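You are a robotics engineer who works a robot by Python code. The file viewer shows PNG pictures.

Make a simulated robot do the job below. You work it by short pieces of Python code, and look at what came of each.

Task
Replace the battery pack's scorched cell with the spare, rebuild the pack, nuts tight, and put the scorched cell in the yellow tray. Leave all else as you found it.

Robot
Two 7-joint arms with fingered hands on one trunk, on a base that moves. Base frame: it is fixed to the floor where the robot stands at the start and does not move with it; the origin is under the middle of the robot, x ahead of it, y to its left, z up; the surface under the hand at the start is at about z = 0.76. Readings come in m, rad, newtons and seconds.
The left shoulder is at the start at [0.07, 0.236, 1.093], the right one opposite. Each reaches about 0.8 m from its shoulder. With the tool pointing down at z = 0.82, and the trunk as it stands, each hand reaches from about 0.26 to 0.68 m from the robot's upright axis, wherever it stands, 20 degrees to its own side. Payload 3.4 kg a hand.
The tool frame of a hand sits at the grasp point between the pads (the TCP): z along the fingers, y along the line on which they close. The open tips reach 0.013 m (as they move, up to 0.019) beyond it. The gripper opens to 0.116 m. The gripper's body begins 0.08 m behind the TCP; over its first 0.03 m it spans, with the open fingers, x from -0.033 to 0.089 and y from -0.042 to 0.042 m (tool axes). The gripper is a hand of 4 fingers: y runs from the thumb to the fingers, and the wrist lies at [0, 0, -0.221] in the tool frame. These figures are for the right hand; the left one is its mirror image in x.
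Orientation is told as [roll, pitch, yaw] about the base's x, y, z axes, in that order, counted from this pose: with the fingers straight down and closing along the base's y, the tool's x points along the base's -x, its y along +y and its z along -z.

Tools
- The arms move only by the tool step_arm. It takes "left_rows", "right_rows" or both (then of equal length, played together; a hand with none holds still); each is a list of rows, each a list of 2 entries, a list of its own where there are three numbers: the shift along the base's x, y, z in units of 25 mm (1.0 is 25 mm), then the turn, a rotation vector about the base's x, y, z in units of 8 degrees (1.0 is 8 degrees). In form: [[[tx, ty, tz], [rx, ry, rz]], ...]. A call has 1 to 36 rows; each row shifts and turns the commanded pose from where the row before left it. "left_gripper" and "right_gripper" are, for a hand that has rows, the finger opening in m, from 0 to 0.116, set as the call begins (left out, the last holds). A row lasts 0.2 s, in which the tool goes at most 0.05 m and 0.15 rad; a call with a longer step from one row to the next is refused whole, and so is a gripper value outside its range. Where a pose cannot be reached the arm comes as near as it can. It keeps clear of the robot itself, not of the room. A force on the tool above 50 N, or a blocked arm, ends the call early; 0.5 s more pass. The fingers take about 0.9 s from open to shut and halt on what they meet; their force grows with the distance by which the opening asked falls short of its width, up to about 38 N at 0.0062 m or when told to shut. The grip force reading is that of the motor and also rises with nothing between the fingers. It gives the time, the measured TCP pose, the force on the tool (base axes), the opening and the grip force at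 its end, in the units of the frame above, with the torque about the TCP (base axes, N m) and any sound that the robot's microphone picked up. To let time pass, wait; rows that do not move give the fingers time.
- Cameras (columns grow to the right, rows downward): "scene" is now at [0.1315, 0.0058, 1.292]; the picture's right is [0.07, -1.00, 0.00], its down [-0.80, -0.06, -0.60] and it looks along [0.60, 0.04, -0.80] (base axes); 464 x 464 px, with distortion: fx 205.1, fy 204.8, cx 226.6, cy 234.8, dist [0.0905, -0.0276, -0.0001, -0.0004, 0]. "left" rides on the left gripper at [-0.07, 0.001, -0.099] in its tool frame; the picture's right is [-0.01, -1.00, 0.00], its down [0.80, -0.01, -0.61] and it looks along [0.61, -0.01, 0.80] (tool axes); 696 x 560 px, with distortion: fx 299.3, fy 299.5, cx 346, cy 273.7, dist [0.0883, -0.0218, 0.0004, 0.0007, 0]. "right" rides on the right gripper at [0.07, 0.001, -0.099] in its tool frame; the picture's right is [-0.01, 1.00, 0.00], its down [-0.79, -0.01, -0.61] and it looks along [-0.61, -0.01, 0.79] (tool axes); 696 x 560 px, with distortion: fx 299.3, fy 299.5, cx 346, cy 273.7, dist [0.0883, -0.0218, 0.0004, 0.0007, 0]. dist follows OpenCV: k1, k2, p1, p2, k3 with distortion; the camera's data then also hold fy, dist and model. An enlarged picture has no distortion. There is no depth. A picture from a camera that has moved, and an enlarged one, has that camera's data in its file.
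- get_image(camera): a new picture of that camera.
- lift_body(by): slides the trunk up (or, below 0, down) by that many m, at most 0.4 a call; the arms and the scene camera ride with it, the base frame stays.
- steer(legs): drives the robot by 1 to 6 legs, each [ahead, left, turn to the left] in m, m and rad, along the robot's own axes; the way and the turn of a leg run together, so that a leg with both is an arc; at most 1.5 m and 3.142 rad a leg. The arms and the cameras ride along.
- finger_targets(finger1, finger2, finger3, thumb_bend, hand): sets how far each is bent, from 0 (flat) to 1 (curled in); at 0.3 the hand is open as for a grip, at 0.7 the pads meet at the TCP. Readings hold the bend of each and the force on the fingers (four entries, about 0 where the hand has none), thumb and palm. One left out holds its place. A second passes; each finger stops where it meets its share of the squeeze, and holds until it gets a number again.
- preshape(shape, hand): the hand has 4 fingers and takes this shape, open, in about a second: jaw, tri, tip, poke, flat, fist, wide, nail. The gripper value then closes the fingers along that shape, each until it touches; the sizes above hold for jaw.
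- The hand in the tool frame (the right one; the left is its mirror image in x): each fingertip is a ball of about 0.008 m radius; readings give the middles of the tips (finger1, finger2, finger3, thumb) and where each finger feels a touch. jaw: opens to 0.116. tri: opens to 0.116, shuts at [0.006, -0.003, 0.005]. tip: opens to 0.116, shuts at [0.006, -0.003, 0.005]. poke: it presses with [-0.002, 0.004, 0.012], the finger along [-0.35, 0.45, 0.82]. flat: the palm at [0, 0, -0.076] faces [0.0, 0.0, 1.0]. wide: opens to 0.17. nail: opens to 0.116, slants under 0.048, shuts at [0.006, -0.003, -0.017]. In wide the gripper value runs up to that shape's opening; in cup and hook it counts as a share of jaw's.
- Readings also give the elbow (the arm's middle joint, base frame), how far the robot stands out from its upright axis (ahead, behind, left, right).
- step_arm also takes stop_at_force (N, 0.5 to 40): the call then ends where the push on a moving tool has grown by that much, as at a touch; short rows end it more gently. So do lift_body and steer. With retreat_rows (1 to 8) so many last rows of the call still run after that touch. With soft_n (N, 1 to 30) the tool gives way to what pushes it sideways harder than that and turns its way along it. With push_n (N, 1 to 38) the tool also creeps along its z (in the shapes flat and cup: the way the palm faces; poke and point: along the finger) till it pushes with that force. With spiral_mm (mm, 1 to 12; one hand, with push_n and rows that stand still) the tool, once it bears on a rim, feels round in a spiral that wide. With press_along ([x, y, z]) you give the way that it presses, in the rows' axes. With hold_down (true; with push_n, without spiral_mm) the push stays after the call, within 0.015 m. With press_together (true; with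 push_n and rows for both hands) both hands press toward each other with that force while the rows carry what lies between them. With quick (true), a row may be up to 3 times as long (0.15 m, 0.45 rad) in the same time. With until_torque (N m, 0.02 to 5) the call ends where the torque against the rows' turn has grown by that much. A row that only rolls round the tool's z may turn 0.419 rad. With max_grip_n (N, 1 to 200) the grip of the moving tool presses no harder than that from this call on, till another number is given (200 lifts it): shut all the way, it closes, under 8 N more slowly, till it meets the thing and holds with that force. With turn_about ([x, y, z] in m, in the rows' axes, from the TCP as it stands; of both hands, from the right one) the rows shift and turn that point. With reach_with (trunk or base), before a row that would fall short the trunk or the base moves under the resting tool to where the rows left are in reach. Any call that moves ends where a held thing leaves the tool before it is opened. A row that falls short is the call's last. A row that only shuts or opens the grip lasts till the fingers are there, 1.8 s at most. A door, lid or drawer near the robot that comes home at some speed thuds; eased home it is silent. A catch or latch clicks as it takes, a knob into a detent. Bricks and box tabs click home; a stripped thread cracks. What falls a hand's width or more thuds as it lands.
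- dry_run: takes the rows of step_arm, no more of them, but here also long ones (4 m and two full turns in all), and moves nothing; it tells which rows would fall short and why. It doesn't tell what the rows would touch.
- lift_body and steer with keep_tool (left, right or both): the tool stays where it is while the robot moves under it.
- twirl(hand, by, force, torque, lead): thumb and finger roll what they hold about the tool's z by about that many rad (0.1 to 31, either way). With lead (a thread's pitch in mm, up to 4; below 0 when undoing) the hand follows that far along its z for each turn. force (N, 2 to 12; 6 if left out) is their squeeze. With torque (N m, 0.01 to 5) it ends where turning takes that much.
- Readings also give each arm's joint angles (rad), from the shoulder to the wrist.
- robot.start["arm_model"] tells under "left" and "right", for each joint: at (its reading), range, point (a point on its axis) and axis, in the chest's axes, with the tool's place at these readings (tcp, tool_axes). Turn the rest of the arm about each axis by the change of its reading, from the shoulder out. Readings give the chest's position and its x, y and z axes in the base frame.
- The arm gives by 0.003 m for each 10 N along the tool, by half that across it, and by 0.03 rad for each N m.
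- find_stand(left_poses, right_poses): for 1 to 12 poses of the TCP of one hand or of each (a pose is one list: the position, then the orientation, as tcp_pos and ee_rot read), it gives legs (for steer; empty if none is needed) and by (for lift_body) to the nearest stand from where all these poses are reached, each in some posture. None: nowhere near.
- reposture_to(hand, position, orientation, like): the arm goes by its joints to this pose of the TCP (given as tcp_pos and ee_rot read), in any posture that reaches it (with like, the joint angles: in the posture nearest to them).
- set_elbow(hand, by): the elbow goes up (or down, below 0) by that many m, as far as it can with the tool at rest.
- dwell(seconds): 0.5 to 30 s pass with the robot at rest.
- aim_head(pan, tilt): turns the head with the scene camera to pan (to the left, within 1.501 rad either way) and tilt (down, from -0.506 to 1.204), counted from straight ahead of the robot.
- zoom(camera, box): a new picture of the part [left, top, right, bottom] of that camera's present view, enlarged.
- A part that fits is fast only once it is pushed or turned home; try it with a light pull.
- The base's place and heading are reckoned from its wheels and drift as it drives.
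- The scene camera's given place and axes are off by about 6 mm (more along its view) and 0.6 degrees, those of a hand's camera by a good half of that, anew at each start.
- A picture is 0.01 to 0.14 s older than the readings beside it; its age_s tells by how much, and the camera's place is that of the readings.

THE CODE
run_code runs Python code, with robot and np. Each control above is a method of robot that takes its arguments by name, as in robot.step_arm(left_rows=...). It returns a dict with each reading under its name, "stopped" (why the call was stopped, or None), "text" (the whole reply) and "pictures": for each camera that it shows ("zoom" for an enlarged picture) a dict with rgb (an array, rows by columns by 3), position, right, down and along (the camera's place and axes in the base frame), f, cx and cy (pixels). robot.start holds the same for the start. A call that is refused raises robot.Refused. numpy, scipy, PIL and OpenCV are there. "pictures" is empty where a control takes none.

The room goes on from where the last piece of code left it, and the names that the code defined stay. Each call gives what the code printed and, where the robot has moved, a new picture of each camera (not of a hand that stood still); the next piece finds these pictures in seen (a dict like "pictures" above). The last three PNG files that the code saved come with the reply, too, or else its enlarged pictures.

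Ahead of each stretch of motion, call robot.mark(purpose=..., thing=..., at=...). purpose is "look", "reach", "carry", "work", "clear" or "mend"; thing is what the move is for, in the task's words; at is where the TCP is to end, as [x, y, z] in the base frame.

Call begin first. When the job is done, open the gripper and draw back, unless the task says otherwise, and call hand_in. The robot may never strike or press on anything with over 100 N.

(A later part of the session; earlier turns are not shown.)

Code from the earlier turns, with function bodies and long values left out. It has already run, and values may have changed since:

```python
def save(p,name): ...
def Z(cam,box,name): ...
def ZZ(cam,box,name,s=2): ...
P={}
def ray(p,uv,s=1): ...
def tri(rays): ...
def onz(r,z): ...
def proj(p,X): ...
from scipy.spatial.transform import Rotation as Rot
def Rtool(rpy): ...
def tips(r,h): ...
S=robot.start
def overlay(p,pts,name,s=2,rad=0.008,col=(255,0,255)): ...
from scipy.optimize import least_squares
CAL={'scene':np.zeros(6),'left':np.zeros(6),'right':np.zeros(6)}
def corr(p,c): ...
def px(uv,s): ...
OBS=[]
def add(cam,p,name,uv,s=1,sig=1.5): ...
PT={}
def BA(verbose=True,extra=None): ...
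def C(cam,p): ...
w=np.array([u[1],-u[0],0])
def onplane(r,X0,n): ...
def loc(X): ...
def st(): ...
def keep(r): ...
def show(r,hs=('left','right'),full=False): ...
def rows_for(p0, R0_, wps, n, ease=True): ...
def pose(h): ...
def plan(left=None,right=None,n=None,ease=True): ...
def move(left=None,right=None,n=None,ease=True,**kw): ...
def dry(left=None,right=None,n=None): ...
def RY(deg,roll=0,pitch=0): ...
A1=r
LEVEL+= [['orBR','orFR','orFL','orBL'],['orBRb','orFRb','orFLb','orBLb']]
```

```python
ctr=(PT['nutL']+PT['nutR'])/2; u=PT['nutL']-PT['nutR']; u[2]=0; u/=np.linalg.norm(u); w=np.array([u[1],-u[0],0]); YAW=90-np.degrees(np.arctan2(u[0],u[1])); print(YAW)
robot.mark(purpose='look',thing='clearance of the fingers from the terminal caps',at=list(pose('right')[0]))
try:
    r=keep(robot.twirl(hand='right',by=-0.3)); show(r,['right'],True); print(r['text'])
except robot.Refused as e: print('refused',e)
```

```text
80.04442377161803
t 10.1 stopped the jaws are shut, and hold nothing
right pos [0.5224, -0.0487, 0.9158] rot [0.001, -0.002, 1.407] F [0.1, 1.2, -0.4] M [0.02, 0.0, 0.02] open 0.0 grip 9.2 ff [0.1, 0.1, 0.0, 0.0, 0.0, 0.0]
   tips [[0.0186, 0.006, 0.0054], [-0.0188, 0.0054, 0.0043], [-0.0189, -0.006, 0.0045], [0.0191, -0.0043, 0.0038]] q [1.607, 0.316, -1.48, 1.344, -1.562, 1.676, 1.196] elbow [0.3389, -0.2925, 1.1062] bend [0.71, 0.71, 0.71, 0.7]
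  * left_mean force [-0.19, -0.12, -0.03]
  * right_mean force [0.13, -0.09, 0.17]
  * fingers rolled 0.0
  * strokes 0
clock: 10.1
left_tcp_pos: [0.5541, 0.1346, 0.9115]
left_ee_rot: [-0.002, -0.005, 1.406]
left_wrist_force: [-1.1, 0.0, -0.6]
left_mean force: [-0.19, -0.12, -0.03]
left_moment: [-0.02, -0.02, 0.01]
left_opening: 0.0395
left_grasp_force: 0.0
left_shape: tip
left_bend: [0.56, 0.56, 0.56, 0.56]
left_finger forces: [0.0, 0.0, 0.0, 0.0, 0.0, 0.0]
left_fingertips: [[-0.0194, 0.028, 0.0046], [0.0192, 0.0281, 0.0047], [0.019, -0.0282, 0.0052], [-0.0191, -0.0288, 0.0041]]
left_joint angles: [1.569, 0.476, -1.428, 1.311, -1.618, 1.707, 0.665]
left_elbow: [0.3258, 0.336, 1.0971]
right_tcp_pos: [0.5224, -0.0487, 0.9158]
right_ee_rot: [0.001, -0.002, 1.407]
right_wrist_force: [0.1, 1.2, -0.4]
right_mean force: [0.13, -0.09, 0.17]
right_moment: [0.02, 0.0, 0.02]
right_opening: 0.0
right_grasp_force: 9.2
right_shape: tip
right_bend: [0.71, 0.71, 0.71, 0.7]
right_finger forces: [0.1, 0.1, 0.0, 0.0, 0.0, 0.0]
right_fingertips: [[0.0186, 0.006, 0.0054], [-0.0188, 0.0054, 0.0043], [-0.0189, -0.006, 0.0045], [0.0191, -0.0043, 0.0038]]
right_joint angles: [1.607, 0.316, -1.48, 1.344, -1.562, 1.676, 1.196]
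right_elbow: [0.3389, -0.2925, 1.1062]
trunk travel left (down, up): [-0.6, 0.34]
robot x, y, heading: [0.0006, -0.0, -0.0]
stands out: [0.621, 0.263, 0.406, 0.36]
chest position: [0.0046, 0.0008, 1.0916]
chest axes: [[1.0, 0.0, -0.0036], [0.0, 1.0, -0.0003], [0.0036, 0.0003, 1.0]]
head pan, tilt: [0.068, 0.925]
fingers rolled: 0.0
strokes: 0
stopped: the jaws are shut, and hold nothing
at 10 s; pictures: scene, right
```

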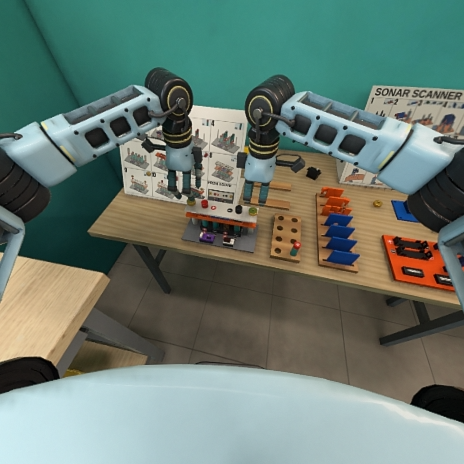

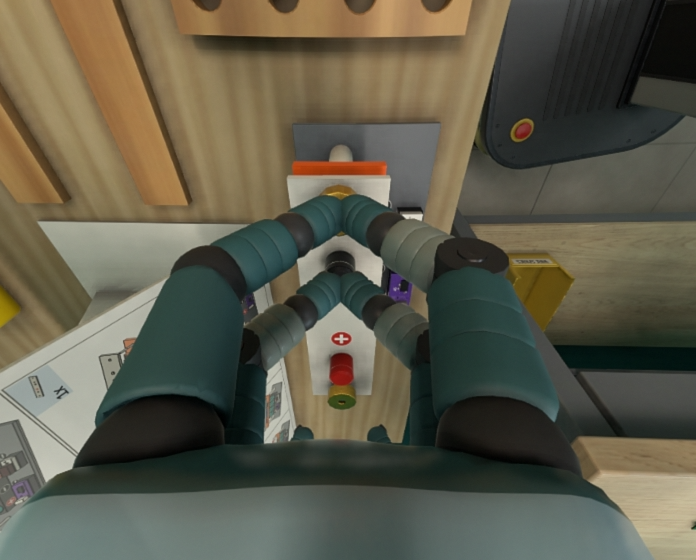

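```python
def T2B(r,h,v): return np.array(r[h+'_tcp_pos'])+Rtool(r[h+'_ee_rot'])@np.array(v)
y0=0.028;z0=0.0048
for p,v,uv in [('r1a',(0.019,y0,z0),(1098,797)),('r1a',(0.019,-y0,z0),(-27,805)),('r1b',(-0.019,-y0,z0),(213,70)),('r1b',(-0.019,y0,z0),(1156,65))]:
    X=T2B(A1,'right',v); print(p,uv,(proj(C('right',P[p]),X)+.5)*2-.5); add('right',P[p],X,uv,2,7)
for p,v,uv in [('l1a',(-0.019,y0,z0),(272,808)),('l1a',(-0.019,-y0,z0),(1400,825)),('l1b',(0.019,y0,z0),(227,80)),('l1b',(0.019,-y0,z0),(1178,90))]:
    X=T2B(A1,'left',v); print(p,uv,(proj(C('left',P[p]),X)+.5)*2-.5); add('left',P[p],X,uv,2,7)
BA()
ZZ('right',[480,230,600,340],'a.png',1)
```

```text
r1a (1098, 797) [1051.6241  811.8605]
r1a (-27, 805) [-79.4668 824.4494]
r1b (213, 70) [175.9087 108.8105]
r1b (1156, 65) [1118.6922   99.2376]
l1a (272, 808) [272.9963 799.9455]
l1a (1400, 825) [1400.7577  803.672 ]
l1b (227, 80) [238.2013  80.3837]
l1b (1178, 90) [1178.4732   83.0217]
scene [  0.2046   9.3997 -13.2175] [-0.1798  0.3869  0.8496]
left [ 1.7629 -2.8758 -1.4183] [ 0.091  -0.1332  0.0495]
right [-0.7288  0.9922 -2.3788] [0.0096 0.6375 0.2079]
baseBL [0.5926 0.15   0.7699]
baseBR [ 0.5531 -0.0758  0.7699]
baseFL [0.4847 0.1686 0.7699]
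baseFR [ 0.4455 -0.0573  0.77  ]
capR [0.5473 0.0937 0.8718]
covBL [0.5836 0.1432 0.8549]
covBR [ 0.5479 -0.066   0.8549]
covFL [0.5286 0.1527 0.855 ]
covFR [ 0.4926 -0.0564  0.8551]
h1L [ 0.4513 -0.1286  0.7757]
h2L [ 0.4946 -0.1359  0.7757]
h3L [ 0.5375 -0.1431  0.7757]
h3R [ 0.53   -0.1866  0.7757]
h4L [ 0.5814 -0.1507  0.7758]
h4R [ 0.5739 -0.1942  0.7758]
minus [0.5339 0.0188 0.8551]
nut3 [ 0.8403 -0.0936  0.7733]
nutL [0.5538 0.1342 0.8698]
nutR [ 0.5228 -0.0473  0.8698]
orBL [0.5836 0.143  0.8339]
orBLb [0.5836 0.1434 0.8269]
orBR [ 0.5478 -0.0658  0.8339]
orBRb [ 0.5477 -0.0661  0.8269]
orFL [0.5285 0.1524 0.8339]
orFLb [0.5284 0.1526 0.8268]
orFR [ 0.4925 -0.0562  0.8339]
orFRb [ 0.4924 -0.0566  0.8271]
plus [0.5424 0.068  0.8551]
rackBL [ 0.6044 -0.1338  0.7758]
rackFL [ 0.435  -0.1056  0.7757]
rackFR [ 0.4214 -0.1881  0.7758]
s1BL [ 0.6936 -0.0344  0.7693]
s1BR [ 0.667  -0.1922  0.7693]
s1FL [ 0.6613 -0.029   0.7693]
s1FR [ 0.6321 -0.1853  0.7693]
s2BL [ 0.7924 -0.0514  0.7693]
s2BR [ 0.7649 -0.209   0.7693]
s2FL [ 0.756  -0.0459  0.7693]
spare [ 0.4446 -0.1725  0.8219]
trayBR [ 0.9668 -0.0566  0.7935]
rms 0.8011452350768178 [('right', 'nutR', array([2.8, 1.3])), ('right', 'covFR', array([3.1, 1.9])), ('right', 'covBR', array([2.1, 0.6])), ('scene', 'baseFL', array([-1.1, -2.3])), ('right', 'tip', array([2.8, 0.7])), ('right', 'tip', array([3.7, 0.9])), ('right', 'tip', array([-2.8,  0.1])), ('right', 'tip', array([-1.7,  3.5])), ('right', 'tip', array([-1.5,  2.7]))]
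at 10 s; pictures: a.png
```

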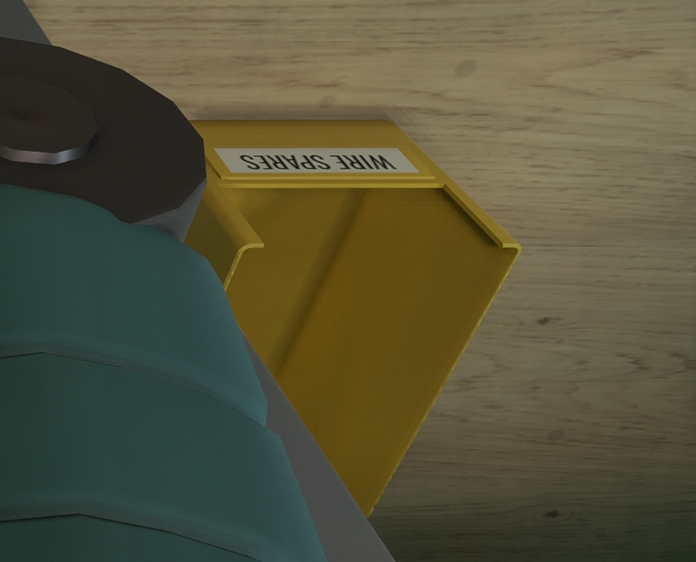

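```python
def camtool(r,h,p):
    R=Rtool(r[h+'_ee_rot']); M=np.array([p['right'],p['down'],p['along']]).T
    return R.T@(p['position']-r[h+'_tcp_pos']), np.degrees(Rot.from_matrix(R.T@M).as_euler('zyx'))
for h in ['left','right']:
    print(h,camtool(S,h,S['pictures'][h])); print(h,camtool(A1,h,A1['pictures'][h]));print(h,camtool(A1,h,P[h[0]+'1a']))
print(camtool(st(),'right',seen['right']))
print(A1['pictures']['right']['position'],P['r1a']['position'],seen['right']['position'])
P['r2']=ZZ('right',[270,170,410,310],'a.png',2)
```

```text
left (array([-0.071 ,  0.0026, -0.0983]), array([-90.6381,  37.3273,   0.5487]))
Traceback (most recent call last):
  File "code16", line 6, in <module>
    print(h,camtool(S,h,S['pictures'][h])); print(h,camtool(A1,h,A1['pictures'][h]));print(h,camtool(A1,h,P[h[0]+'1a']))
                                                                 ~~~~~~~~~~~~~~^^^
KeyError: 'left'
at 10 s; pictures: none, as the robot has not moved
```

```python
print(A1['pictures'].keys())
for h in ['left','right']:
    print(h,camtool(S,h,S['pictures'][h])); print(h,camtool(A1,h,P[h[0]+'1a']))
print(camtool(st(),'right',seen['right']))
P['r2']=ZZ('right',[270,170,410,310],'a.png',2)
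```

```text
dict_keys([])
left (array([-0.071 ,  0.0026, -0.0983]), array([-90.6381,  37.3273,   0.5487]))
left (array([-0.0702,  0.0007, -0.1005]), array([-90.6914,  37.5041,   0.4456]))
right (array([ 0.0724,  0.0003, -0.0985]), array([ 90.6481, -37.3586,   0.455 ]))
right (array([ 0.0703,  0.0034, -0.0981]), array([ 90.7257, -37.3459,   0.5244]))
(array([ 0.0702,  0.0033, -0.0981]), array([ 90.7138, -37.3412,   0.5003]))
at 10 s; pictures: a.png
```

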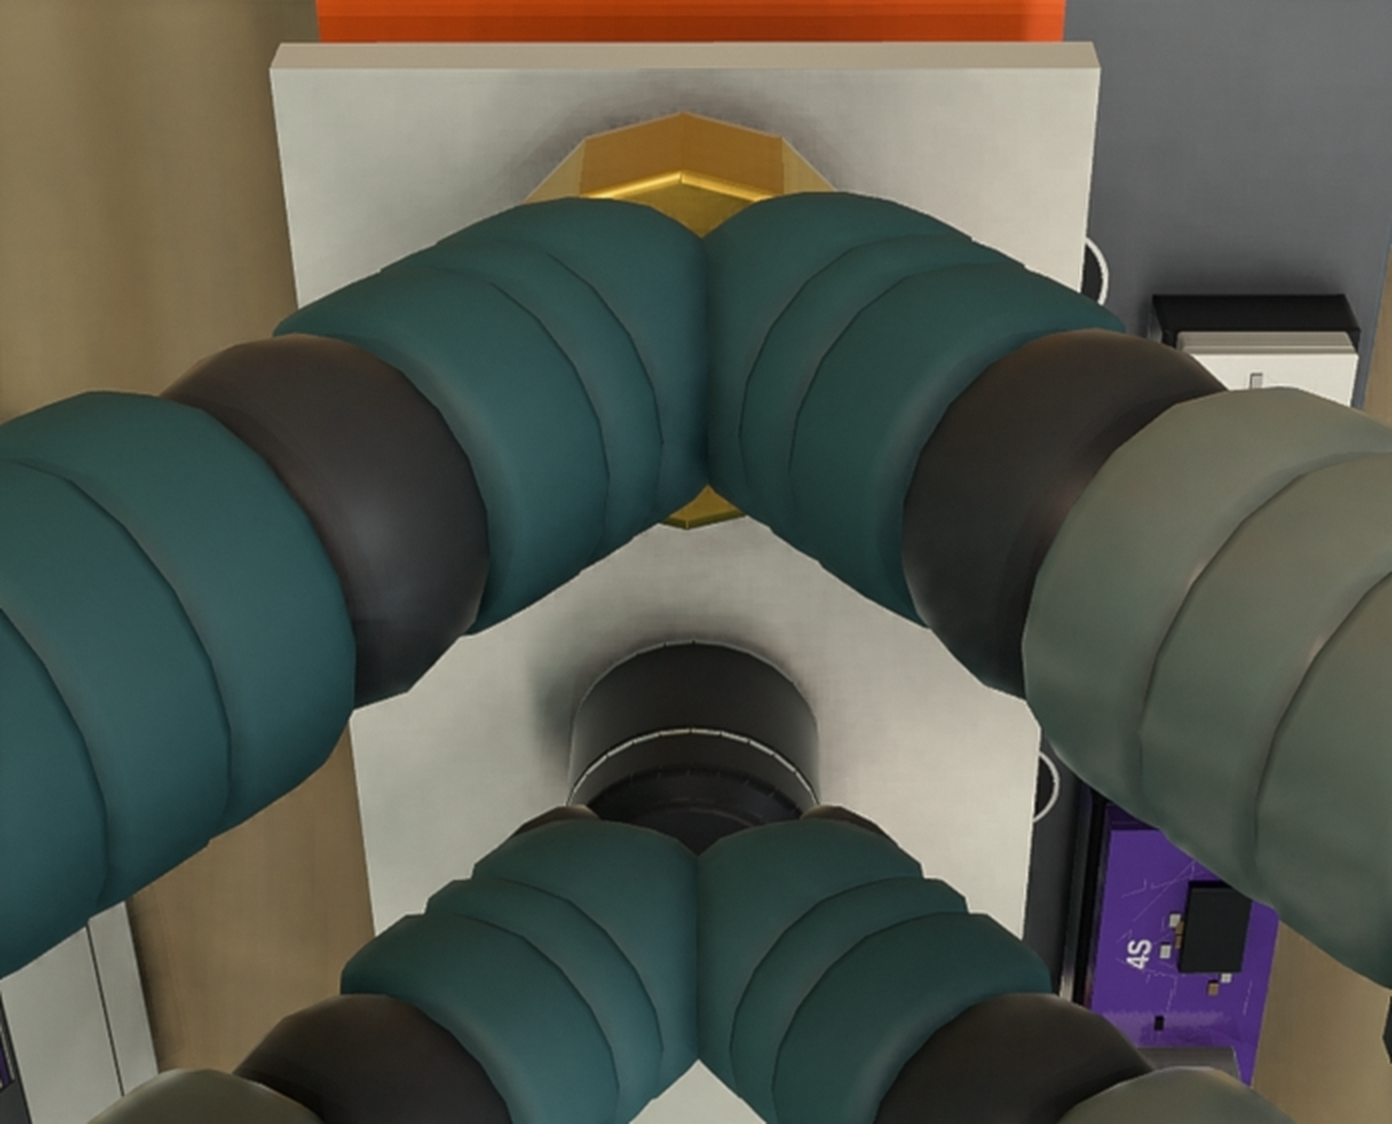

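```python
def ortho(M):
    U,_,Vt=np.linalg.svd(M); return U@Vt
NOM={'right':(np.array([0.07,0.001,-0.099]),Rot.from_euler('zyx',[90.69,-37.35,0.49],degrees=True).as_matrix()),
     'left':(np.array([-0.07,0.001,-0.099]),Rot.from_euler('zyx',[-90.66,37.42,0.5],degrees=True).as_matrix())}
MNT={'right':np.zeros(6),'left':np.zeros(6)}
SHOT={}  # id -> dict(h,p,R,d)
def mkshot(sid,h,r,pic):
    p1,R1=np.array(r[h+'_tcp_pos']),Rtool(r[h+'_ee_rot'])
    Mc=ortho(np.array([pic['right'],pic['down'],pic['along']]).T); R2=Mc@NOM[h][1].T; p2=pic['position']-R2@NOM[h][0]
    SHOT[sid]=dict(h=h,p=(p1+p2)/2,R=ortho(R1+R2),d=np.zeros(6),p1=p1,p2=p2,R1=R1)
def tool(sid,d=None):
    s=SHOT[sid]; d=s['d'] if d is None else d
    return s['p']+d[:3],Rot.from_rotvec(d[3:]).as_matrix()@s['R']
def hcam(pic,h,tp,m=None):
    m=MNT[h] if m is None else m
    q={k:v for k,v in pic.items() if k!='rgb'}
    q['position']=tp[0]+tp[1]@(NOM[h][0]+m[:3]); M=tp[1]@Rot.from_rotvec(m[3:]).as_matrix()@NOM[h][1]
    q['right'],q['down'],q['along']=M.T
    if 'rgb' in pic: q['rgb']=pic['rgb']
    return q
def HC(sid,pic): return hcam(pic,SHOT[sid]['h'],tool(sid))
mkshot('r0','right',S,S['pictures']['right']); mkshot('l0','left',S,S['pictures']['left'])
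mkshot('r1','right',A1,P['r1a']); mkshot('l1','left',A1,P['l1a'])
O2=[]
for cam,p,n,uv,sig in OBS:
    if cam=='scene': O2.append(['scene',p,n if isinstance(n,str) else ('tip',n),uv,sig]); continue
    sid=cam[0]+('0' if np.allclose(p['position'],S['pictures'][cam]['position']) else '1')
    if not isinstance(n,str):
        s=SHOT[sid]; v=s['R1'].T@(n-s['p1'])
        if sid=='r0': v=np.array([np.sign(v[0])*0.019,np.sign(v[1])*0.066,0.005]); sig*=1.5
        n=('tool',v)
    O2.append([sid,p,n,uv,sig])
def add2(sid,p,n,uv,s=2,sig=3): O2.append([sid,{k:v for k,v in p.items() if k!='rgb'},n,px(uv,s),sig/s])
def BA2(verbose=True):
    names=sorted({o[2] for o in O2 if isinstance(o[2],str)}); sids=list(SHOT)
    x0=np.concatenate([CAL['scene'],MNT['left'],MNT['right']]+[SHOT[s]['d'] for s in sids]+[PT[n] for n in names]); k0=18+6*len(sids)
    def f(x):
        M={'left':x[6:12],'right':x[12:18]}; D={s:x[18+6*i:24+6*i] for i,s in enumerate(sids)}; X=dict(zip(names,x[k0:].reshape(-1,3)))
        TP={s:tool(s,D[s]) for s in sids}; r=[];cache={}
        for sid,p,n,uv,sig in O2:
            key=(sid,tuple(p['position']),p['f'],p['cx'],p['cy'])
            if key not in cache: cache[key]=corr(p,x[:6]) if sid=='scene' else hcam(p,SHOT[sid]['h'],TP[sid],M[SHOT[sid]['h']])
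            Y=X[n] if isinstance(n,str) else (n[1] if n[0]=='tip' else TP[sid][0]+TP[sid][1]@np.array(n[1]))
            r+=list((proj(cache[key],Y)-uv)/sig)
        r+=list(x[:3]/0.008)+list(x[3:6]/0.0105)
        for h in M: r+=list(M[h][:3]/0.0033)+list(M[h][3:]/0.006)
        for s in sids: r+=list(D[s][:3]/0.0008)+list(D[s][3:]/0.002)
        for g in LEVEL:
            g=[n for n in g if n in X]; zs=np.array([X[n][2] for n in g]); r+=list((zs-zs.mean())/0.0003)
        return np.array(r)
    s=least_squares(f,x0,loss='soft_l1',x_scale=0.001,max_nfev=25); x=s.x
    CAL['scene']=x[:6]; MNT['left']=x[6:12]; MNT['right']=x[12:18]
    for i,k in enumerate(sids): SHOT[k]['d']=x[18+6*i:24+6*i]
    for n,v in zip(names,x[k0:].reshape(-1,3)): PT[n]=v
    if verbose:
        print('scene',x[:3]*1000,np.degrees(x[3:6]))
        for h in MNT: print(h,MNT[h][:3]*1000,np.degrees(MNT[h][3:]))
        for k in sids: print(k,'true-reading',(tool(k)[0]-SHOT[k]['p1'])*1000,'true-cam',(tool(k)[0]-SHOT[k]['p2'])*1000,np.degrees(SHOT[k]['d'][3:]))
        print({n:np.round(PT[n],4).tolist() for n in names})
        res=s.fun[:2*len(O2)].reshape(-1,2)
        print('rms',np.sqrt((res**2).mean()),[(o[0],o[2] if isinstance(o[2],str) else 'tip',np.round(e,1)) for o,e in zip(O2,res) if np.abs(e).max()>1.8])
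BA2()
```

```text
scene [  2.9942  10.9014 -12.1558] [-0.0356  0.1938  0.6674]
right [ 1.246   2.0053 -2.383 ] [-0.0395 -0.0296 -0.3237]
left [-2.8655 -1.5046 -0.3081] [-0.1559 -0.1082 -0.1037]
r0 true-reading [-1.04    0.3144  0.2825] true-cam [1.3441 0.958  0.7434] [ 0.007  -0.0079 -0.0028]
l0 true-reading [ 0.5994  0.5738 -0.4646] true-cam [-0.5628 -0.9383  0.3088] [ 0.0126  0.0115 -0.0312]
r1 true-reading [-1.0512 -0.19   -1.2046] true-cam [ 1.3583 -0.2852 -0.3394] [-0.0235 -0.006   0.0321]
l1 true-reading [-0.0827 -0.4599  0.6241] true-cam [-0.242  -0.4732 -0.9303] [ 0.0315 -0.0033  0.0316]
{'baseBL': [0.5921, 0.1496, 0.7695], 'baseBR': [0.5542, -0.0763, 0.7694], 'baseFL': [0.4842, 0.1677, 0.7694], 'baseFR': [0.4463, -0.0583, 0.7695], 'capR': [0.5469, 0.093, 0.8723], 'covBL': [0.5832, 0.1427, 0.8548], 'covBR': [0.5482, -0.0664, 0.8548], 'covFL': [0.528, 0.1518, 0.8547], 'covFR': [0.4929, -0.0572, 0.8548], 'h1L': [0.4523, -0.1285, 0.776], 'h2L': [0.4956, -0.1357, 0.776], 'h3L': [0.5386, -0.1428, 0.776], 'h3R': [0.5313, -0.1864, 0.776], 'h4L': [0.5823, -0.1501, 0.776], 'h4R': [0.575, -0.1936, 0.776], 'minus': [0.5339, 0.0182, 0.8549], 'nut3': [0.842, -0.0926, 0.7731], 'nutL': [0.5533, 0.1335, 0.8697], 'nutR': [0.5229, -0.0479, 0.8696], 'orBL': [0.5831, 0.1426, 0.8339], 'orBLb': [0.5831, 0.1429, 0.8268], 'orBR': [0.5482, -0.0664, 0.8339], 'orBRb': [0.5482, -0.0666, 0.8268], 'orFL': [0.528, 0.1517, 0.8339], 'orFLb': [0.5279, 0.1519, 0.8267], 'orFR': [0.4929, -0.0571, 0.8339], 'orFRb': [0.4929, -0.0574, 0.8268], 'plus': [0.5422, 0.0674, 0.8549], 'rackBL': [0.6051, -0.1333, 0.776], 'rackFL': [0.436, -0.1055, 0.776], 'rackFR': [0.4225, -0.1881, 0.776], 's1BL': [0.6943, -0.034, 0.7692], 's1BR': [0.6686, -0.1918, 0.7692], 's1FL': [0.662, -0.0288, 0.7692], 's1FR': [0.6336, -0.1851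, 0.7692], 's2BL': [0.7935, -0.0507, 0.7692], 's2BR': [0.7669, -0.2084, 0.7692], 's2FL': [0.757, -0.0453, 0.7692], 'spare': [0.4456, -0.172, 0.8223], 'trayBR': [0.9693, -0.0551, 0.7929]}
rms 0.45990346305121577 [('r1', 'tip', array([0.2, 2. ])), ('r1', 'tip', array([-0.4,  2.3]))]
at 10 s; pictures: none, as the robot has not moved
```

```python
ctr=(PT['nutL']+PT['nutR'])/2; u=PT['nutL']-PT['nutR']; u[2]=0; u/=np.linalg.norm(u); w=np.array([u[1],-u[0],0]); YAW=90-np.degrees(np.arctan2(u[0],u[1])); print(YAW)
CMD={'right':tool('r1'),'left':tool('l1')}
def pose(h): return CMD[h]
BIAS={'right':np.array([-0.001,0,-0.0005]),'left':np.array([0.0002,0,0])}
def meas(h,r=None):
    r=r or st(); return np.array(r[h+'_tcp_pos'])+BIAS[h],Rtool(r[h+'_ee_rot'])
def apply_rows(h,rows):
    p,R=CMD[h]
    for t,rv in rows: p=p+np.array(t)*0.025; R=Rot.from_rotvec(np.array(rv)*np.radians(8)).as_matrix()@R
    CMD[h]=(p,R)
def step(**kw):
    r=keep(robot.step_arm(**kw))
    for h in ('left','right'):
        if kw.get(h+'_rows') is not None:
            if r['stopped'] or 'push_n' in kw or 'soft_n' in kw: CMD[h]=meas(h)
            else: apply_rows(h,kw[h+'_rows'])
    return r
def move(left=None,right=None,n=None,ease=True,**kw): return step(**plan(left,right,n,ease),**kw)
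def err(hs=('left','right')):
    for h in hs:
        p,R=meas(h); print(h,'meas-cmd mm',(p-CMD[h][0])*1000,'deg',np.degrees(Rot.from_matrix(R@CMD[h][1].T).as_rotvec()))
PIN={'right':np.array([-0.019,0,0.005]),'left':np.array([0.019,0,0.005])}
def pp(h,X,yaw,pin=None):
    R=RY(yaw); return np.array(X,float)-R@(PIN[h] if pin is None else pin),R
NUT={'left':PT['nutL']-[0,0,0.0045],'right':PT['nutR']-[0,0,0.0045]}
TH=50
W={h:[pp(h,NUT[h]+[0,0,0.022],YAW-TH),pp(h,NUT[h],YAW-TH)] for h in NUT}
dry(left=W['left']+[pp('left',NUT['left'],YAW),pp('left',NUT['left'],YAW+TH)],right=W['right']+[pp('right',NUT['right'],YAW),pp('right',NUT['right'],YAW+TH)],n=36)
```

```text
80.45996951791597
every row is in reach
left fingertips at the last pose, as now bent (base frame): [[0.508, 0.144, 0.865], [0.533, 0.115, 0.865], [0.576, 0.152, 0.865], [0.551, 0.181, 0.865]]
right fingertips at the last pose, as now bent (base frame): [[0.544, -0.081, 0.865], [0.52, -0.051, 0.866], [0.528, -0.045, 0.866], [0.552, -0.074, 0.866]]
at 10 s; pictures: scene
```

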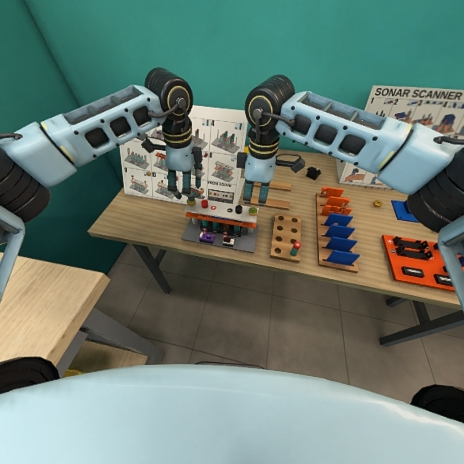

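```python
robot.mark(purpose='reach',thing='both nuts of the battery pack',at=list(W['right'][-1][0]))
r=move(left=W['left'],right=W['right'],left_gripper=0.035,right_gripper=0.035,n=11)
show(r,full=True); err(); A2=r
P['r3']=ZZ('right',[250,200,430,345],'a.png',2); P['l3']=ZZ('left',[255,205,435,350],'b.png',2)
for h,k in (('right','r3'),('left','l3')):
    mkshot(k,h,r,P[k]); print(h,(SHOT[k]['p1']-SHOT[k]['p2'])*1000,'pred nut px',(proj(hcam(P[k],h,CMD[h]),PT['nutR' if h=='right' else 'nutL'])+.5)*2-.5)
```

```text
t 12.9 stopped None
left pos [0.5707, 0.1423, 0.8684] rot [0.004, 0.007, 0.529] F [0.0, -0.5, -0.3] M [-0.02, 0.02, 0.04] open 0.0347 grip 0.0 ff [0.0, 0.1, 0.0, 0.0, 0.0, 0.0]
   tips [[-0.019, 0.0255, 0.0051], [0.0189, 0.025, 0.0047], [0.0195, -0.0256, 0.006], [-0.0189, -0.0245, 0.0046]] q [1.508, 0.45, -1.466, 1.213, -1.648, 1.627, -0.286] elbow [0.3277, 0.327, 1.0803] bend [0.58, 0.58, 0.58, 0.58]
right pos [0.5062, -0.0563, 0.8698] rot [-0.002, 0.002, 0.527] F [-0.2, 0.4, -0.2] M [0.01, -0.03, 0.0] open 0.0348 grip 0.1 ff [0.0, 0.1, 0.0, 0.1, 0.0, 0.0]
   tips [[0.0185, 0.0248, 0.0047], [-0.0195, 0.025, 0.0046], [-0.0187, -0.0256, 0.0052], [0.0185, -0.0248, 0.0044]] q [1.532, 0.379, -1.52, 1.461, -1.613, 1.604, 2.124] elbow [0.3335, -0.3132, 1.0832] bend [0.58, 0.58, 0.58, 0.58]
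  * left joints allow a turn about the tool's z of [2.618, -3.316]
  * right joints allow a turn about the tool's z of [0.873, -5.061]
left meas-cmd mm [ 1.1817 -0.7851 -1.7838] deg [-0.0052  0.4619 -0.1513]
right meas-cmd mm [-1.2775  1.2735 -0.8438] deg [-0.1568  0.041  -0.265 ]
right [0.8055 1.6442 1.1894] pred nut px [697.9221 741.1234]
left [-1.0112 -1.1201 -0.8791] pred nut px [680.0871 749.8739]
at 13 s; pictures: scene, right, left, a.png, b.png
```

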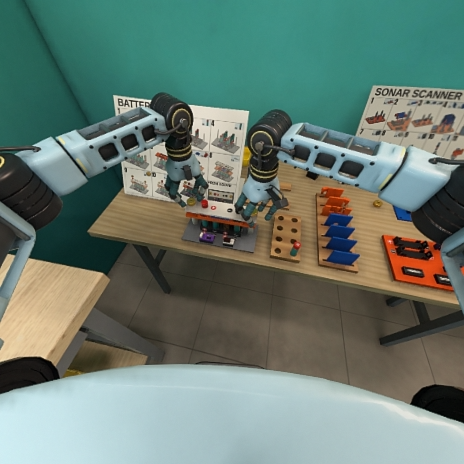

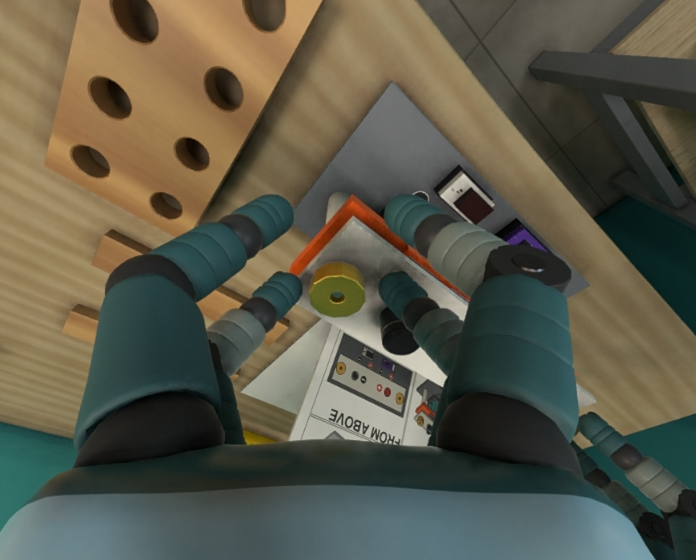

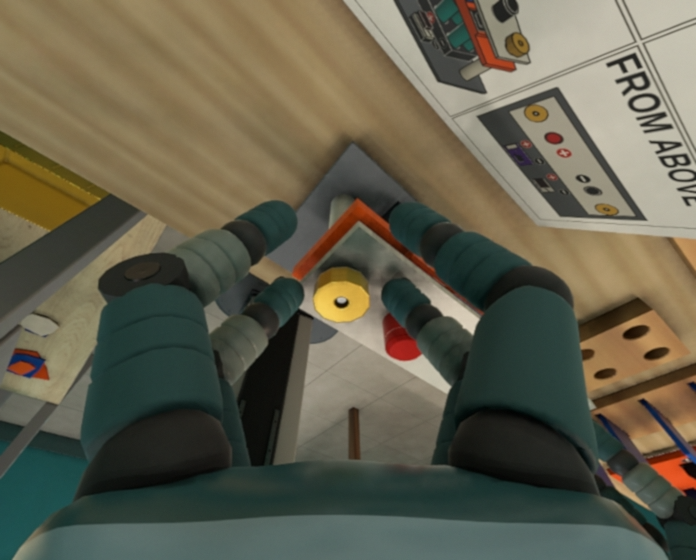

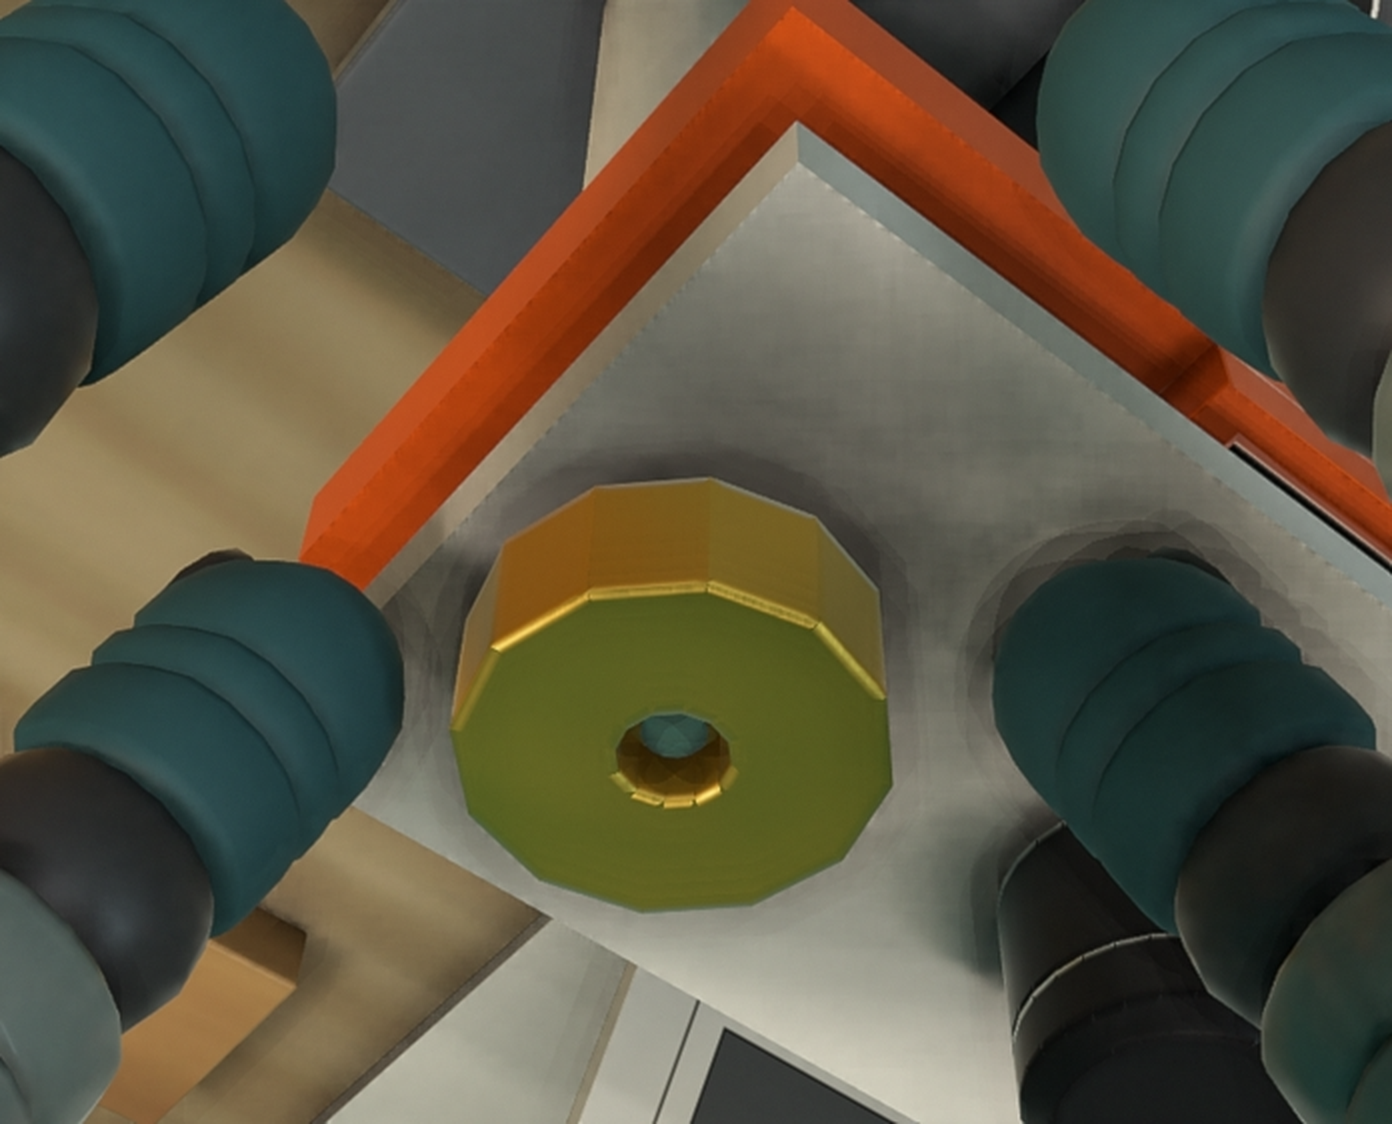

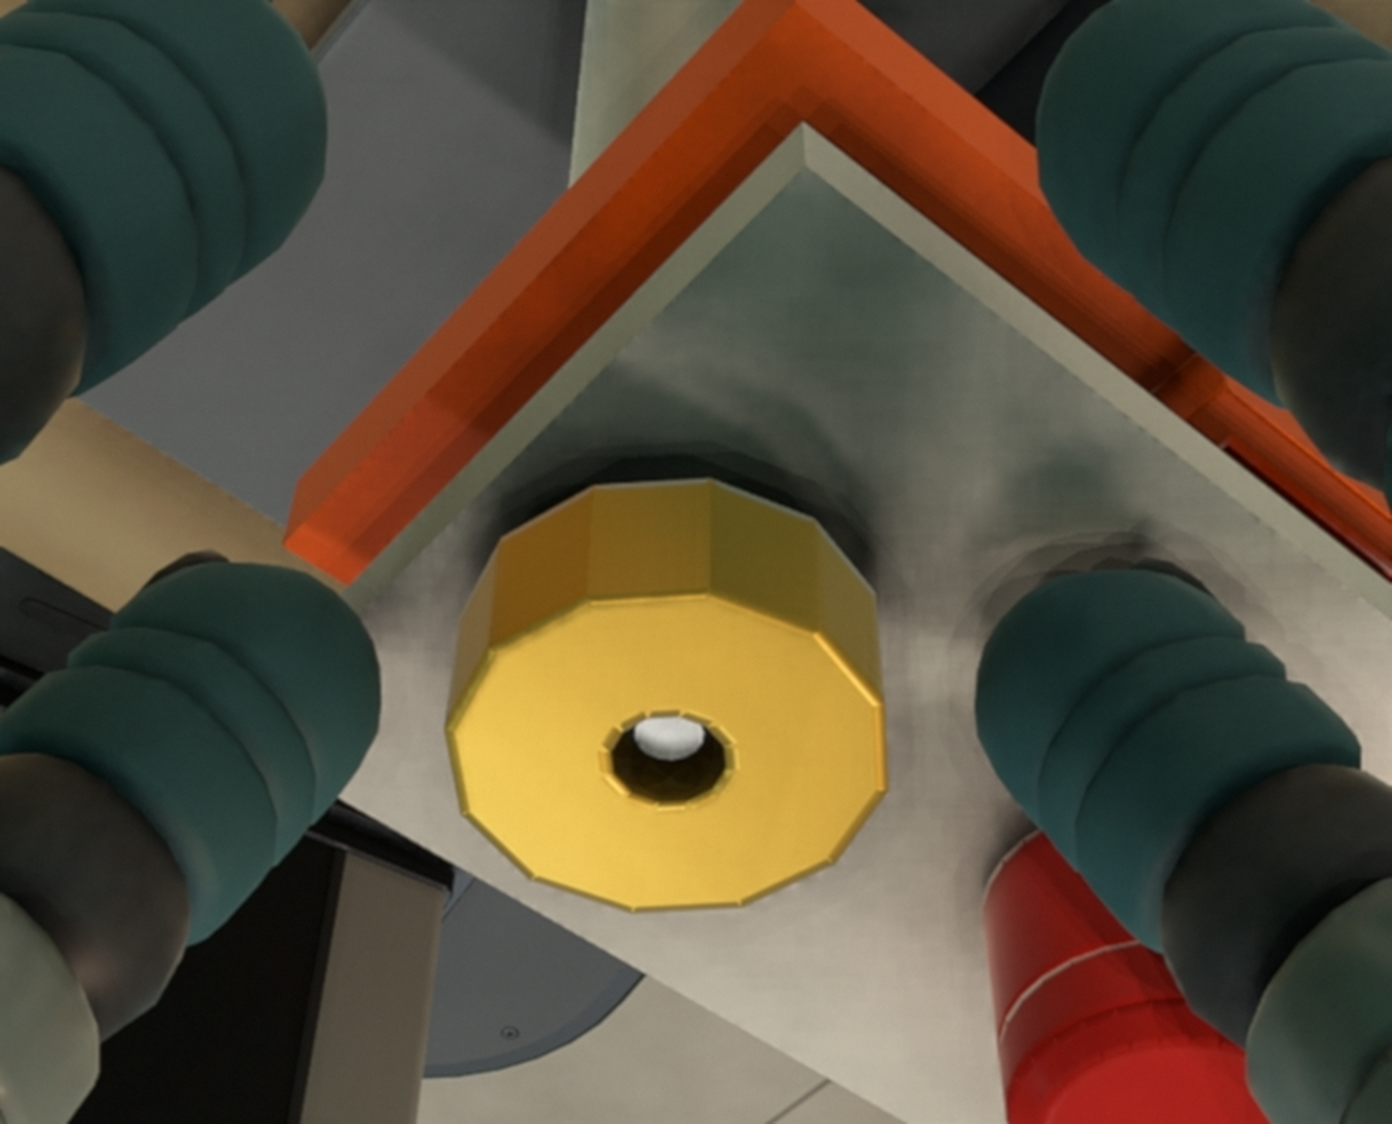

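```python
for n,uv in {'nutR':(673,758),'covFR':(799,162),'orFR':(792,8)}.items(): add2('r3',P['r3'],n,uv)
for n,uv in {'nutL':(668,760),'covBL':(804,163),'orFL':(286,543),'orFLb':(297,485)}.items(): add2('l3',P['l3'],n,uv)
add2('r3',P['r3'],'orBRb',(315,497))
for sid,pts in (('r3',{'baseFR':(394,81),'rackBL':(199,235),'h4L':(166,205),'h4R':(90,161),'h3L':(192,153),'h3R':(110,96),'h2L':(224,88),'covFL':(596,404)}),('l3',{'baseBL':(353,143),'h4L':(634,334),'h4R':(657,353),'h3R':(605,373)})):
    pic=seen['right' if sid=='r3' else 'left']
    for n,uv in pts.items():
        print(sid,n,uv,proj(HC(sid,pic),PT[n])); 
        if n not in('covFL',): add2(sid,pic,n,uv,1,1.0)
y0=0.0252
add2('r3',P['r3'],('tool',(-0.019,-y0,0.0048)),(268,690),2,7); add2('r3',P['r3'],('tool',(-0.019,y0,0.0048)),(1130,690),2,7)
add2('l3',P['l3'],('tool',(0.019,y0,0.0048)),(245,695),2,7); add2('l3',P['l3'],('tool',(0.019,-y0,0.0048)),(1112,702),2,7)
BA2()
for h,k,n in (('right','r3','nutR'),('left','l3','nutL')):
    p,R=tool(k); print(h,'nut top in tool',R.T@(PT[n]-p)*1000,'true-cmd',(p-CMD[h][0])*1000,np.degrees(Rot.from_matrix(R@CMD[h][1].T).as_rotvec()))
```

```text
r3 baseFR (394, 81) [393.3912  81.7121]
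r3 rackBL (199, 235) [187.1219 242.4691]
r3 h4L (166, 205) [168.3913 206.6855]
r3 h4R (90, 161) [ 92.9068 162.6016]
r3 h3L (192, 153) [194.6883 155.0494]
r3 h3R (110, 96) [112.9527  98.8988]
r3 h2L (224, 88) [225.9272  90.6141]
r3 covFL (596, 404) [598.5577 402.1994]
l3 baseBL (353, 143) [352.9774 145.0883]
l3 h4L (634, 334) [635.9421 334.1411]
l3 h4R (657, 353) [656.9378 355.4   ]
l3 h3R (605, 373) [605.1917 375.6271]
scene [  2.8458  11.0881 -12.1217] [-0.0135  0.2126  0.6608]
right [ 1.161   1.949  -1.9896] [-0.0141 -0.1294 -0.3959]
left [-2.6692 -1.3841 -0.2406] [-0.1154 -0.1236 -0.1517]
r0 true-reading [-1.2834  0.0663  0.4359] true-cam [1.1007 0.7099 0.8967] [ 0.0178  0.0341 -0.0419]
l0 true-reading [ 0.8352  0.6628 -0.5363] true-cam [-0.327  -0.8493  0.2371] [ 0.038  -0.0022 -0.0329]
r1 true-reading [-0.7392 -0.4899 -1.4627] true-cam [ 1.6703 -0.585  -0.5975] [-0.0461  0.0189  0.0059]
l1 true-reading [ 0.1604 -0.2617  0.5827] true-cam [ 0.001  -0.275  -0.9716] [0.0472 0.0177 0.0157]
r3 true-reading [-0.3641 -0.3087 -0.9614] true-cam [0.4414 1.3355 0.228 ] [ 0.0067 -0.108   0.0809]
l3 true-reading [-0.1342  0.3062  1.0171] true-cam [-1.1454 -0.8139  0.1381] [-0.059  -0.005   0.0257]
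{'baseBL': [0.5924, 0.1497, 0.7692], 'baseBR': [0.5546, -0.0762, 0.7692], 'baseFL': [0.4844, 0.1677, 0.7691], 'baseFR': [0.4467, -0.0582, 0.7693], 'capR': [0.5471, 0.093, 0.8721], 'covBL': [0.5835, 0.1427, 0.8545], 'covBR': [0.5485, -0.0665, 0.8545], 'covFL': [0.5282, 0.1518, 0.8545], 'covFR': [0.4933, -0.0573, 0.8546], 'h1L': [0.4526, -0.1288, 0.7754], 'h2L': [0.4958, -0.1361, 0.7754], 'h3L': [0.539, -0.1435, 0.7754], 'h3R': [0.5318, -0.187, 0.7754], 'h4L': [0.5825, -0.1506, 0.7755], 'h4R': [0.5757, -0.1941, 0.7754], 'minus': [0.5342, 0.0181, 0.8546], 'nut3': [0.8422, -0.0927, 0.7732], 'nutL': [0.5535, 0.1334, 0.8695], 'nutR': [0.5232, -0.0481, 0.8694], 'orBL': [0.5834, 0.1427, 0.8339], 'orBLb': [0.5834, 0.1428, 0.8263], 'orBR': [0.5485, -0.0664, 0.8339], 'orBRb': [0.5485, -0.0665, 0.8262], 'orFL': [0.5283, 0.1518, 0.8338], 'orFLb': [0.5281, 0.1519, 0.8263], 'orFR': [0.4934, -0.0573, 0.834], 'orFRb': [0.4933, -0.0574, 0.8263], 'plus': [0.5425, 0.0673, 0.8547], 'rackBL': [0.6053, -0.1331, 0.7755], 'rackFL': [0.4362, -0.1058, 0.7754], 'rackFR': [0.4228, -0.1885, 0.7754], 's1BL': [0.6948, -0.0341, 0.7689], 's1BR': [0.6691, -0.1921, 0.7689], 's1FL': [0.6624, -0.0289, 0.7689], 's1FR': [0.634, -0.1853, 0.7689], 's2BL': [0.7941, -0.0508, 0.7689], 's2BR': [0.7675, -0.2086, 0.7689], 's2FL': [0.7575, -0.0454, 0.7689], 'spare': [0.4459, -0.1723, 0.8219], 'trayBR': [0.9689, -0.0552, 0.7934]}
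rms 0.9600655779476938 [('r1', 'tip', array([-0.3,  2.3])), ('r3', 'rackBL', array([-12.7,   6.2]))]
right nut top in tool [-19.3233  -1.385   -0.6141] true-cmd [-0.6416  0.9648 -1.3053] [-0.1614 -0.002  -0.1728]
left nut top in tool [19.3353  0.6585  0.0144] true-cmd [ 0.8475 -0.4789 -0.7667] [ 0.024   0.4097 -0.2269]
at 13 s; pictures: none, as the robot has not moved
```

```python
O2=[o for o in O2 if not(o[0]=='r3' and o[2]=='rackBL')]
CMD={'right':tool('r3'),'left':tool('l3')}
NUT={'left':PT['nutL']-[0,0,0.0045],'right':PT['nutR']-[0,0,0.0045]}
robot.mark(purpose='work',thing='undo both nuts',at=list(pp('right',NUT['right'],YAW+TH)[0]))
Z0=[[0,0,0],[0,0,0]]
pl=plan(left=[pp('left',NUT['left'],YAW-TH)],right=[pp('right',NUT['right'],YAW-TH)],n=1)
r=step(left_rows=pl['left_rows']+[Z0]*2,right_rows=pl['right_rows']+[Z0]*2,left_gripper=0.020,right_gripper=0.020)
show(r,full=True); err()
P['r4']=ZZ('right',[250,200,430,345],'a.png',1); P['l4']=ZZ('left',[255,205,435,350],'b.png',1)
```

```text
t 14.1 stopped None
left pos [0.5708, 0.1438, 0.8687] rot [-0.002, 0.0, 0.528] F [0.0, 0.2, 0.6] M [0.0, 0.01, -0.01] open 0.0199 grip 0.1 ff [0.0, 1.2, 0.8, 0.0, 0.0, 0.0]
   tips [[-0.0185, 0.0151, 0.0047], [0.0196, 0.0202, 0.0047], [0.0199, -0.0198, 0.0048], [-0.0187, -0.0164, 0.0046]] q [1.51, 0.457, -1.466, 1.223, -1.653, 1.621, -0.279] elbow [0.3281, 0.3321, 1.0792] bend [0.66, 0.62, 0.62, 0.63]
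right pos [0.5078, -0.0577, 0.8712] rot [-0.002, 0.002, 0.527] F [-0.4, 0.6, 0.9] M [0.03, 0.0, 0.01] open 0.0212 grip 0.0 ff [0.0, 1.2, 0.7, 0.1, 0.0, 0.1]
   tips [[0.0189, 0.0158, 0.004], [-0.0187, 0.021, 0.0049], [-0.0188, -0.0195, 0.005], [0.0195, -0.016, 0.0039]] q [1.536, 0.382, -1.518, 1.459, -1.611, 1.606, 2.119] elbow [0.3356, -0.3121, 1.0832] bend [0.65, 0.62, 0.62, 0.63]
  * left_mean force [-0.23, 0.46, -0.15]
  * left_touch [None, [0.0178, 0.0126, 0.0049], [0.0195, -0.0127, 0.0047], None]
  * right_mean force [-0.17, -0.01, 0.04]
  * right_touch [None, [-0.019, 0.0129, 0.0051], [-0.0173, -0.0117, 0.0045], None]
  * left joints allow a turn about the tool's z of [2.618, -3.316]
  * right joints allow a turn about the tool's z of [0.873, -5.061]
left meas-cmd mm [ 1.0931  0.7288 -1.3206] deg [-0.0989 -0.0579 -0.2078]
right meas-cmd mm [-0.0426 -0.0106  0.7709] deg [-0.1568  0.041  -0.265 ]
at 14 s; pictures: scene, right, left, a.png, b.png
```

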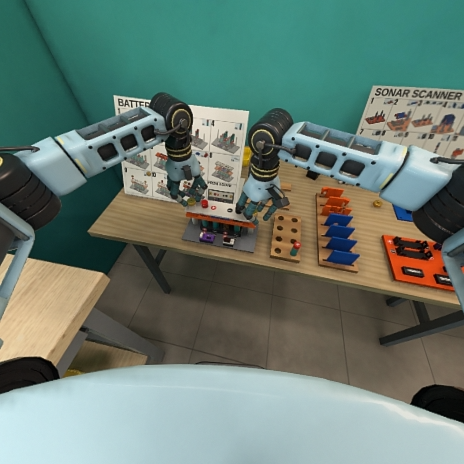

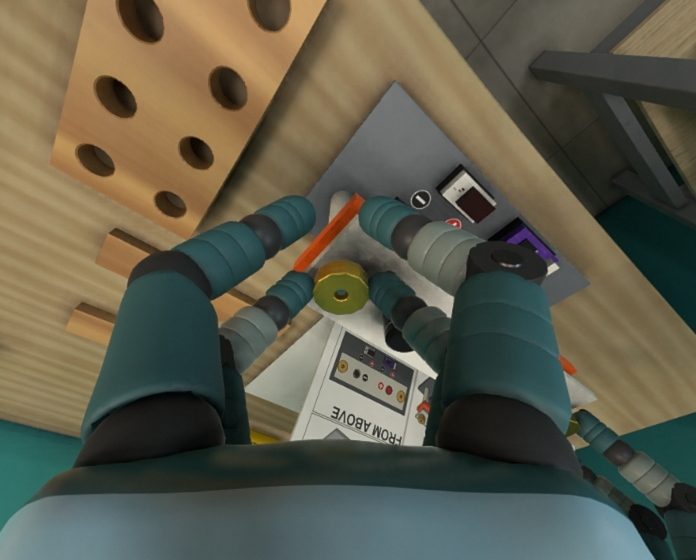

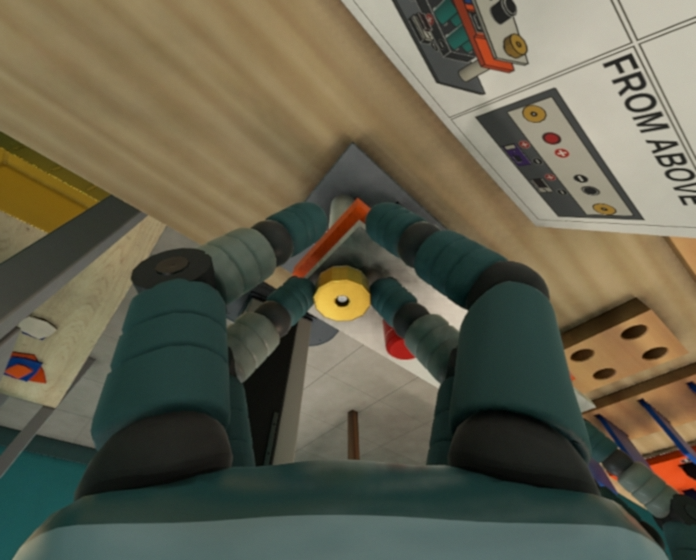

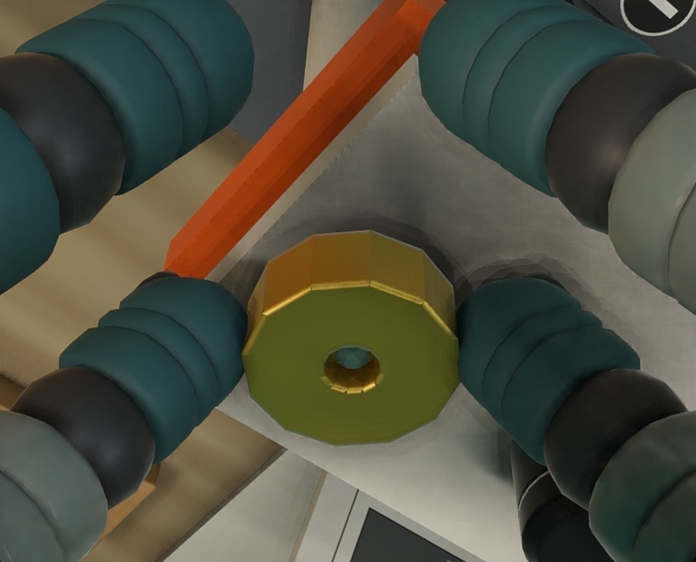

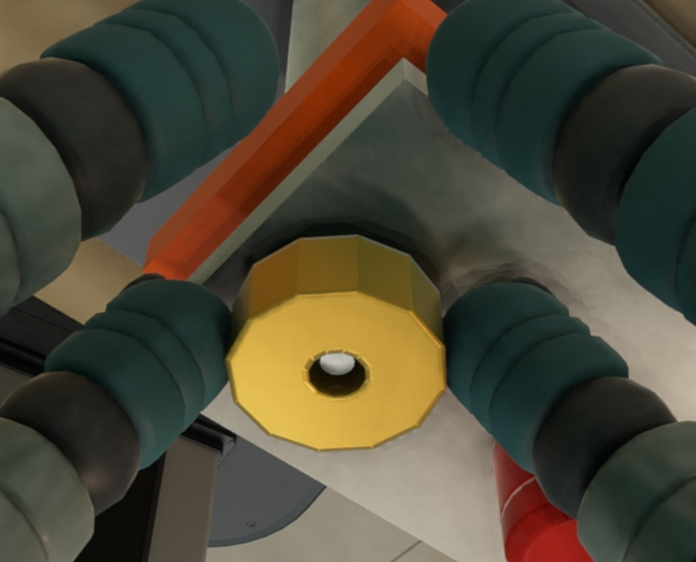

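```python
r=step(left_rows=[Z0],right_rows=[Z0],left_gripper=0.0,right_gripper=0.0,max_grip_n=24)
show(r,full=True); err()
P['r4']=ZZ('right',[250,200,430,345],'a.png',1); P['l4']=ZZ('left',[255,205,435,350],'b.png',1)
```

```text
t 19.3 stopped None
left pos [0.5704, 0.1437, 0.8698] rot [0.0, 0.0, 0.53] F [0.1, 1.7, -0.1] M [-0.01, 0.02, 0.06] open 0.0071 grip 23.8 ff [0.0, 22.0, 21.3, 0.0, 0.0, 0.0]
   tips [[-0.0185, 0.0047, 0.0043], [0.0194, 0.0181, 0.0039], [0.0187, -0.0169, 0.0045], [-0.019, -0.0053, 0.0034]] q [1.508, 0.457, -1.466, 1.225, -1.653, 1.621, -0.278] elbow [0.3281, 0.3321, 1.0792] bend [0.72, 0.63, 0.64, 0.74]
right pos [0.5071, -0.0577, 0.8696] rot [-0.002, 0.003, 0.528] F [0.2, 0.3, -1.1] M [-0.01, 0.02, 0.06] open 0.0073 grip 23.8 ff [0.1, 21.4, 21.0, 0.0, 0.0, 0.0]
   tips [[0.0189, 0.0044, 0.0024], [-0.0195, 0.0184, 0.0035], [-0.0199, -0.0163, 0.0044], [0.0196, -0.0044, 0.0026]] q [1.534, 0.38, -1.518, 1.459, -1.611, 1.606, 2.117] elbow [0.3356, -0.3121, 1.0832] bend [0.72, 0.63, 0.64, 0.74]
  * left_mean force [-0.53, 0.3, -0.43]
  * left_touch [None, [0.0186, 0.0126, 0.004], [0.0181, -0.0117, 0.0046], None]
  * right_mean force [-0.15, 0.38, -0.48]
  * right_touch [None, [-0.0193, 0.0127, 0.0031], [-0.0173, -0.0118, 0.0048], None]
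  * left joints allow a turn about the tool's z of [2.618, -3.316]
  * right joints allow a turn about the tool's z of [0.873, -5.061]
left meas-cmd mm [ 0.6931  0.6288 -0.2206] deg [ 0.     -0.     -0.0932]
right meas-cmd mm [-0.7426 -0.0106 -0.8291] deg [-0.1857  0.0904 -0.2076]
at 20 s; pictures: scene, right, left, a.png, b.png
```

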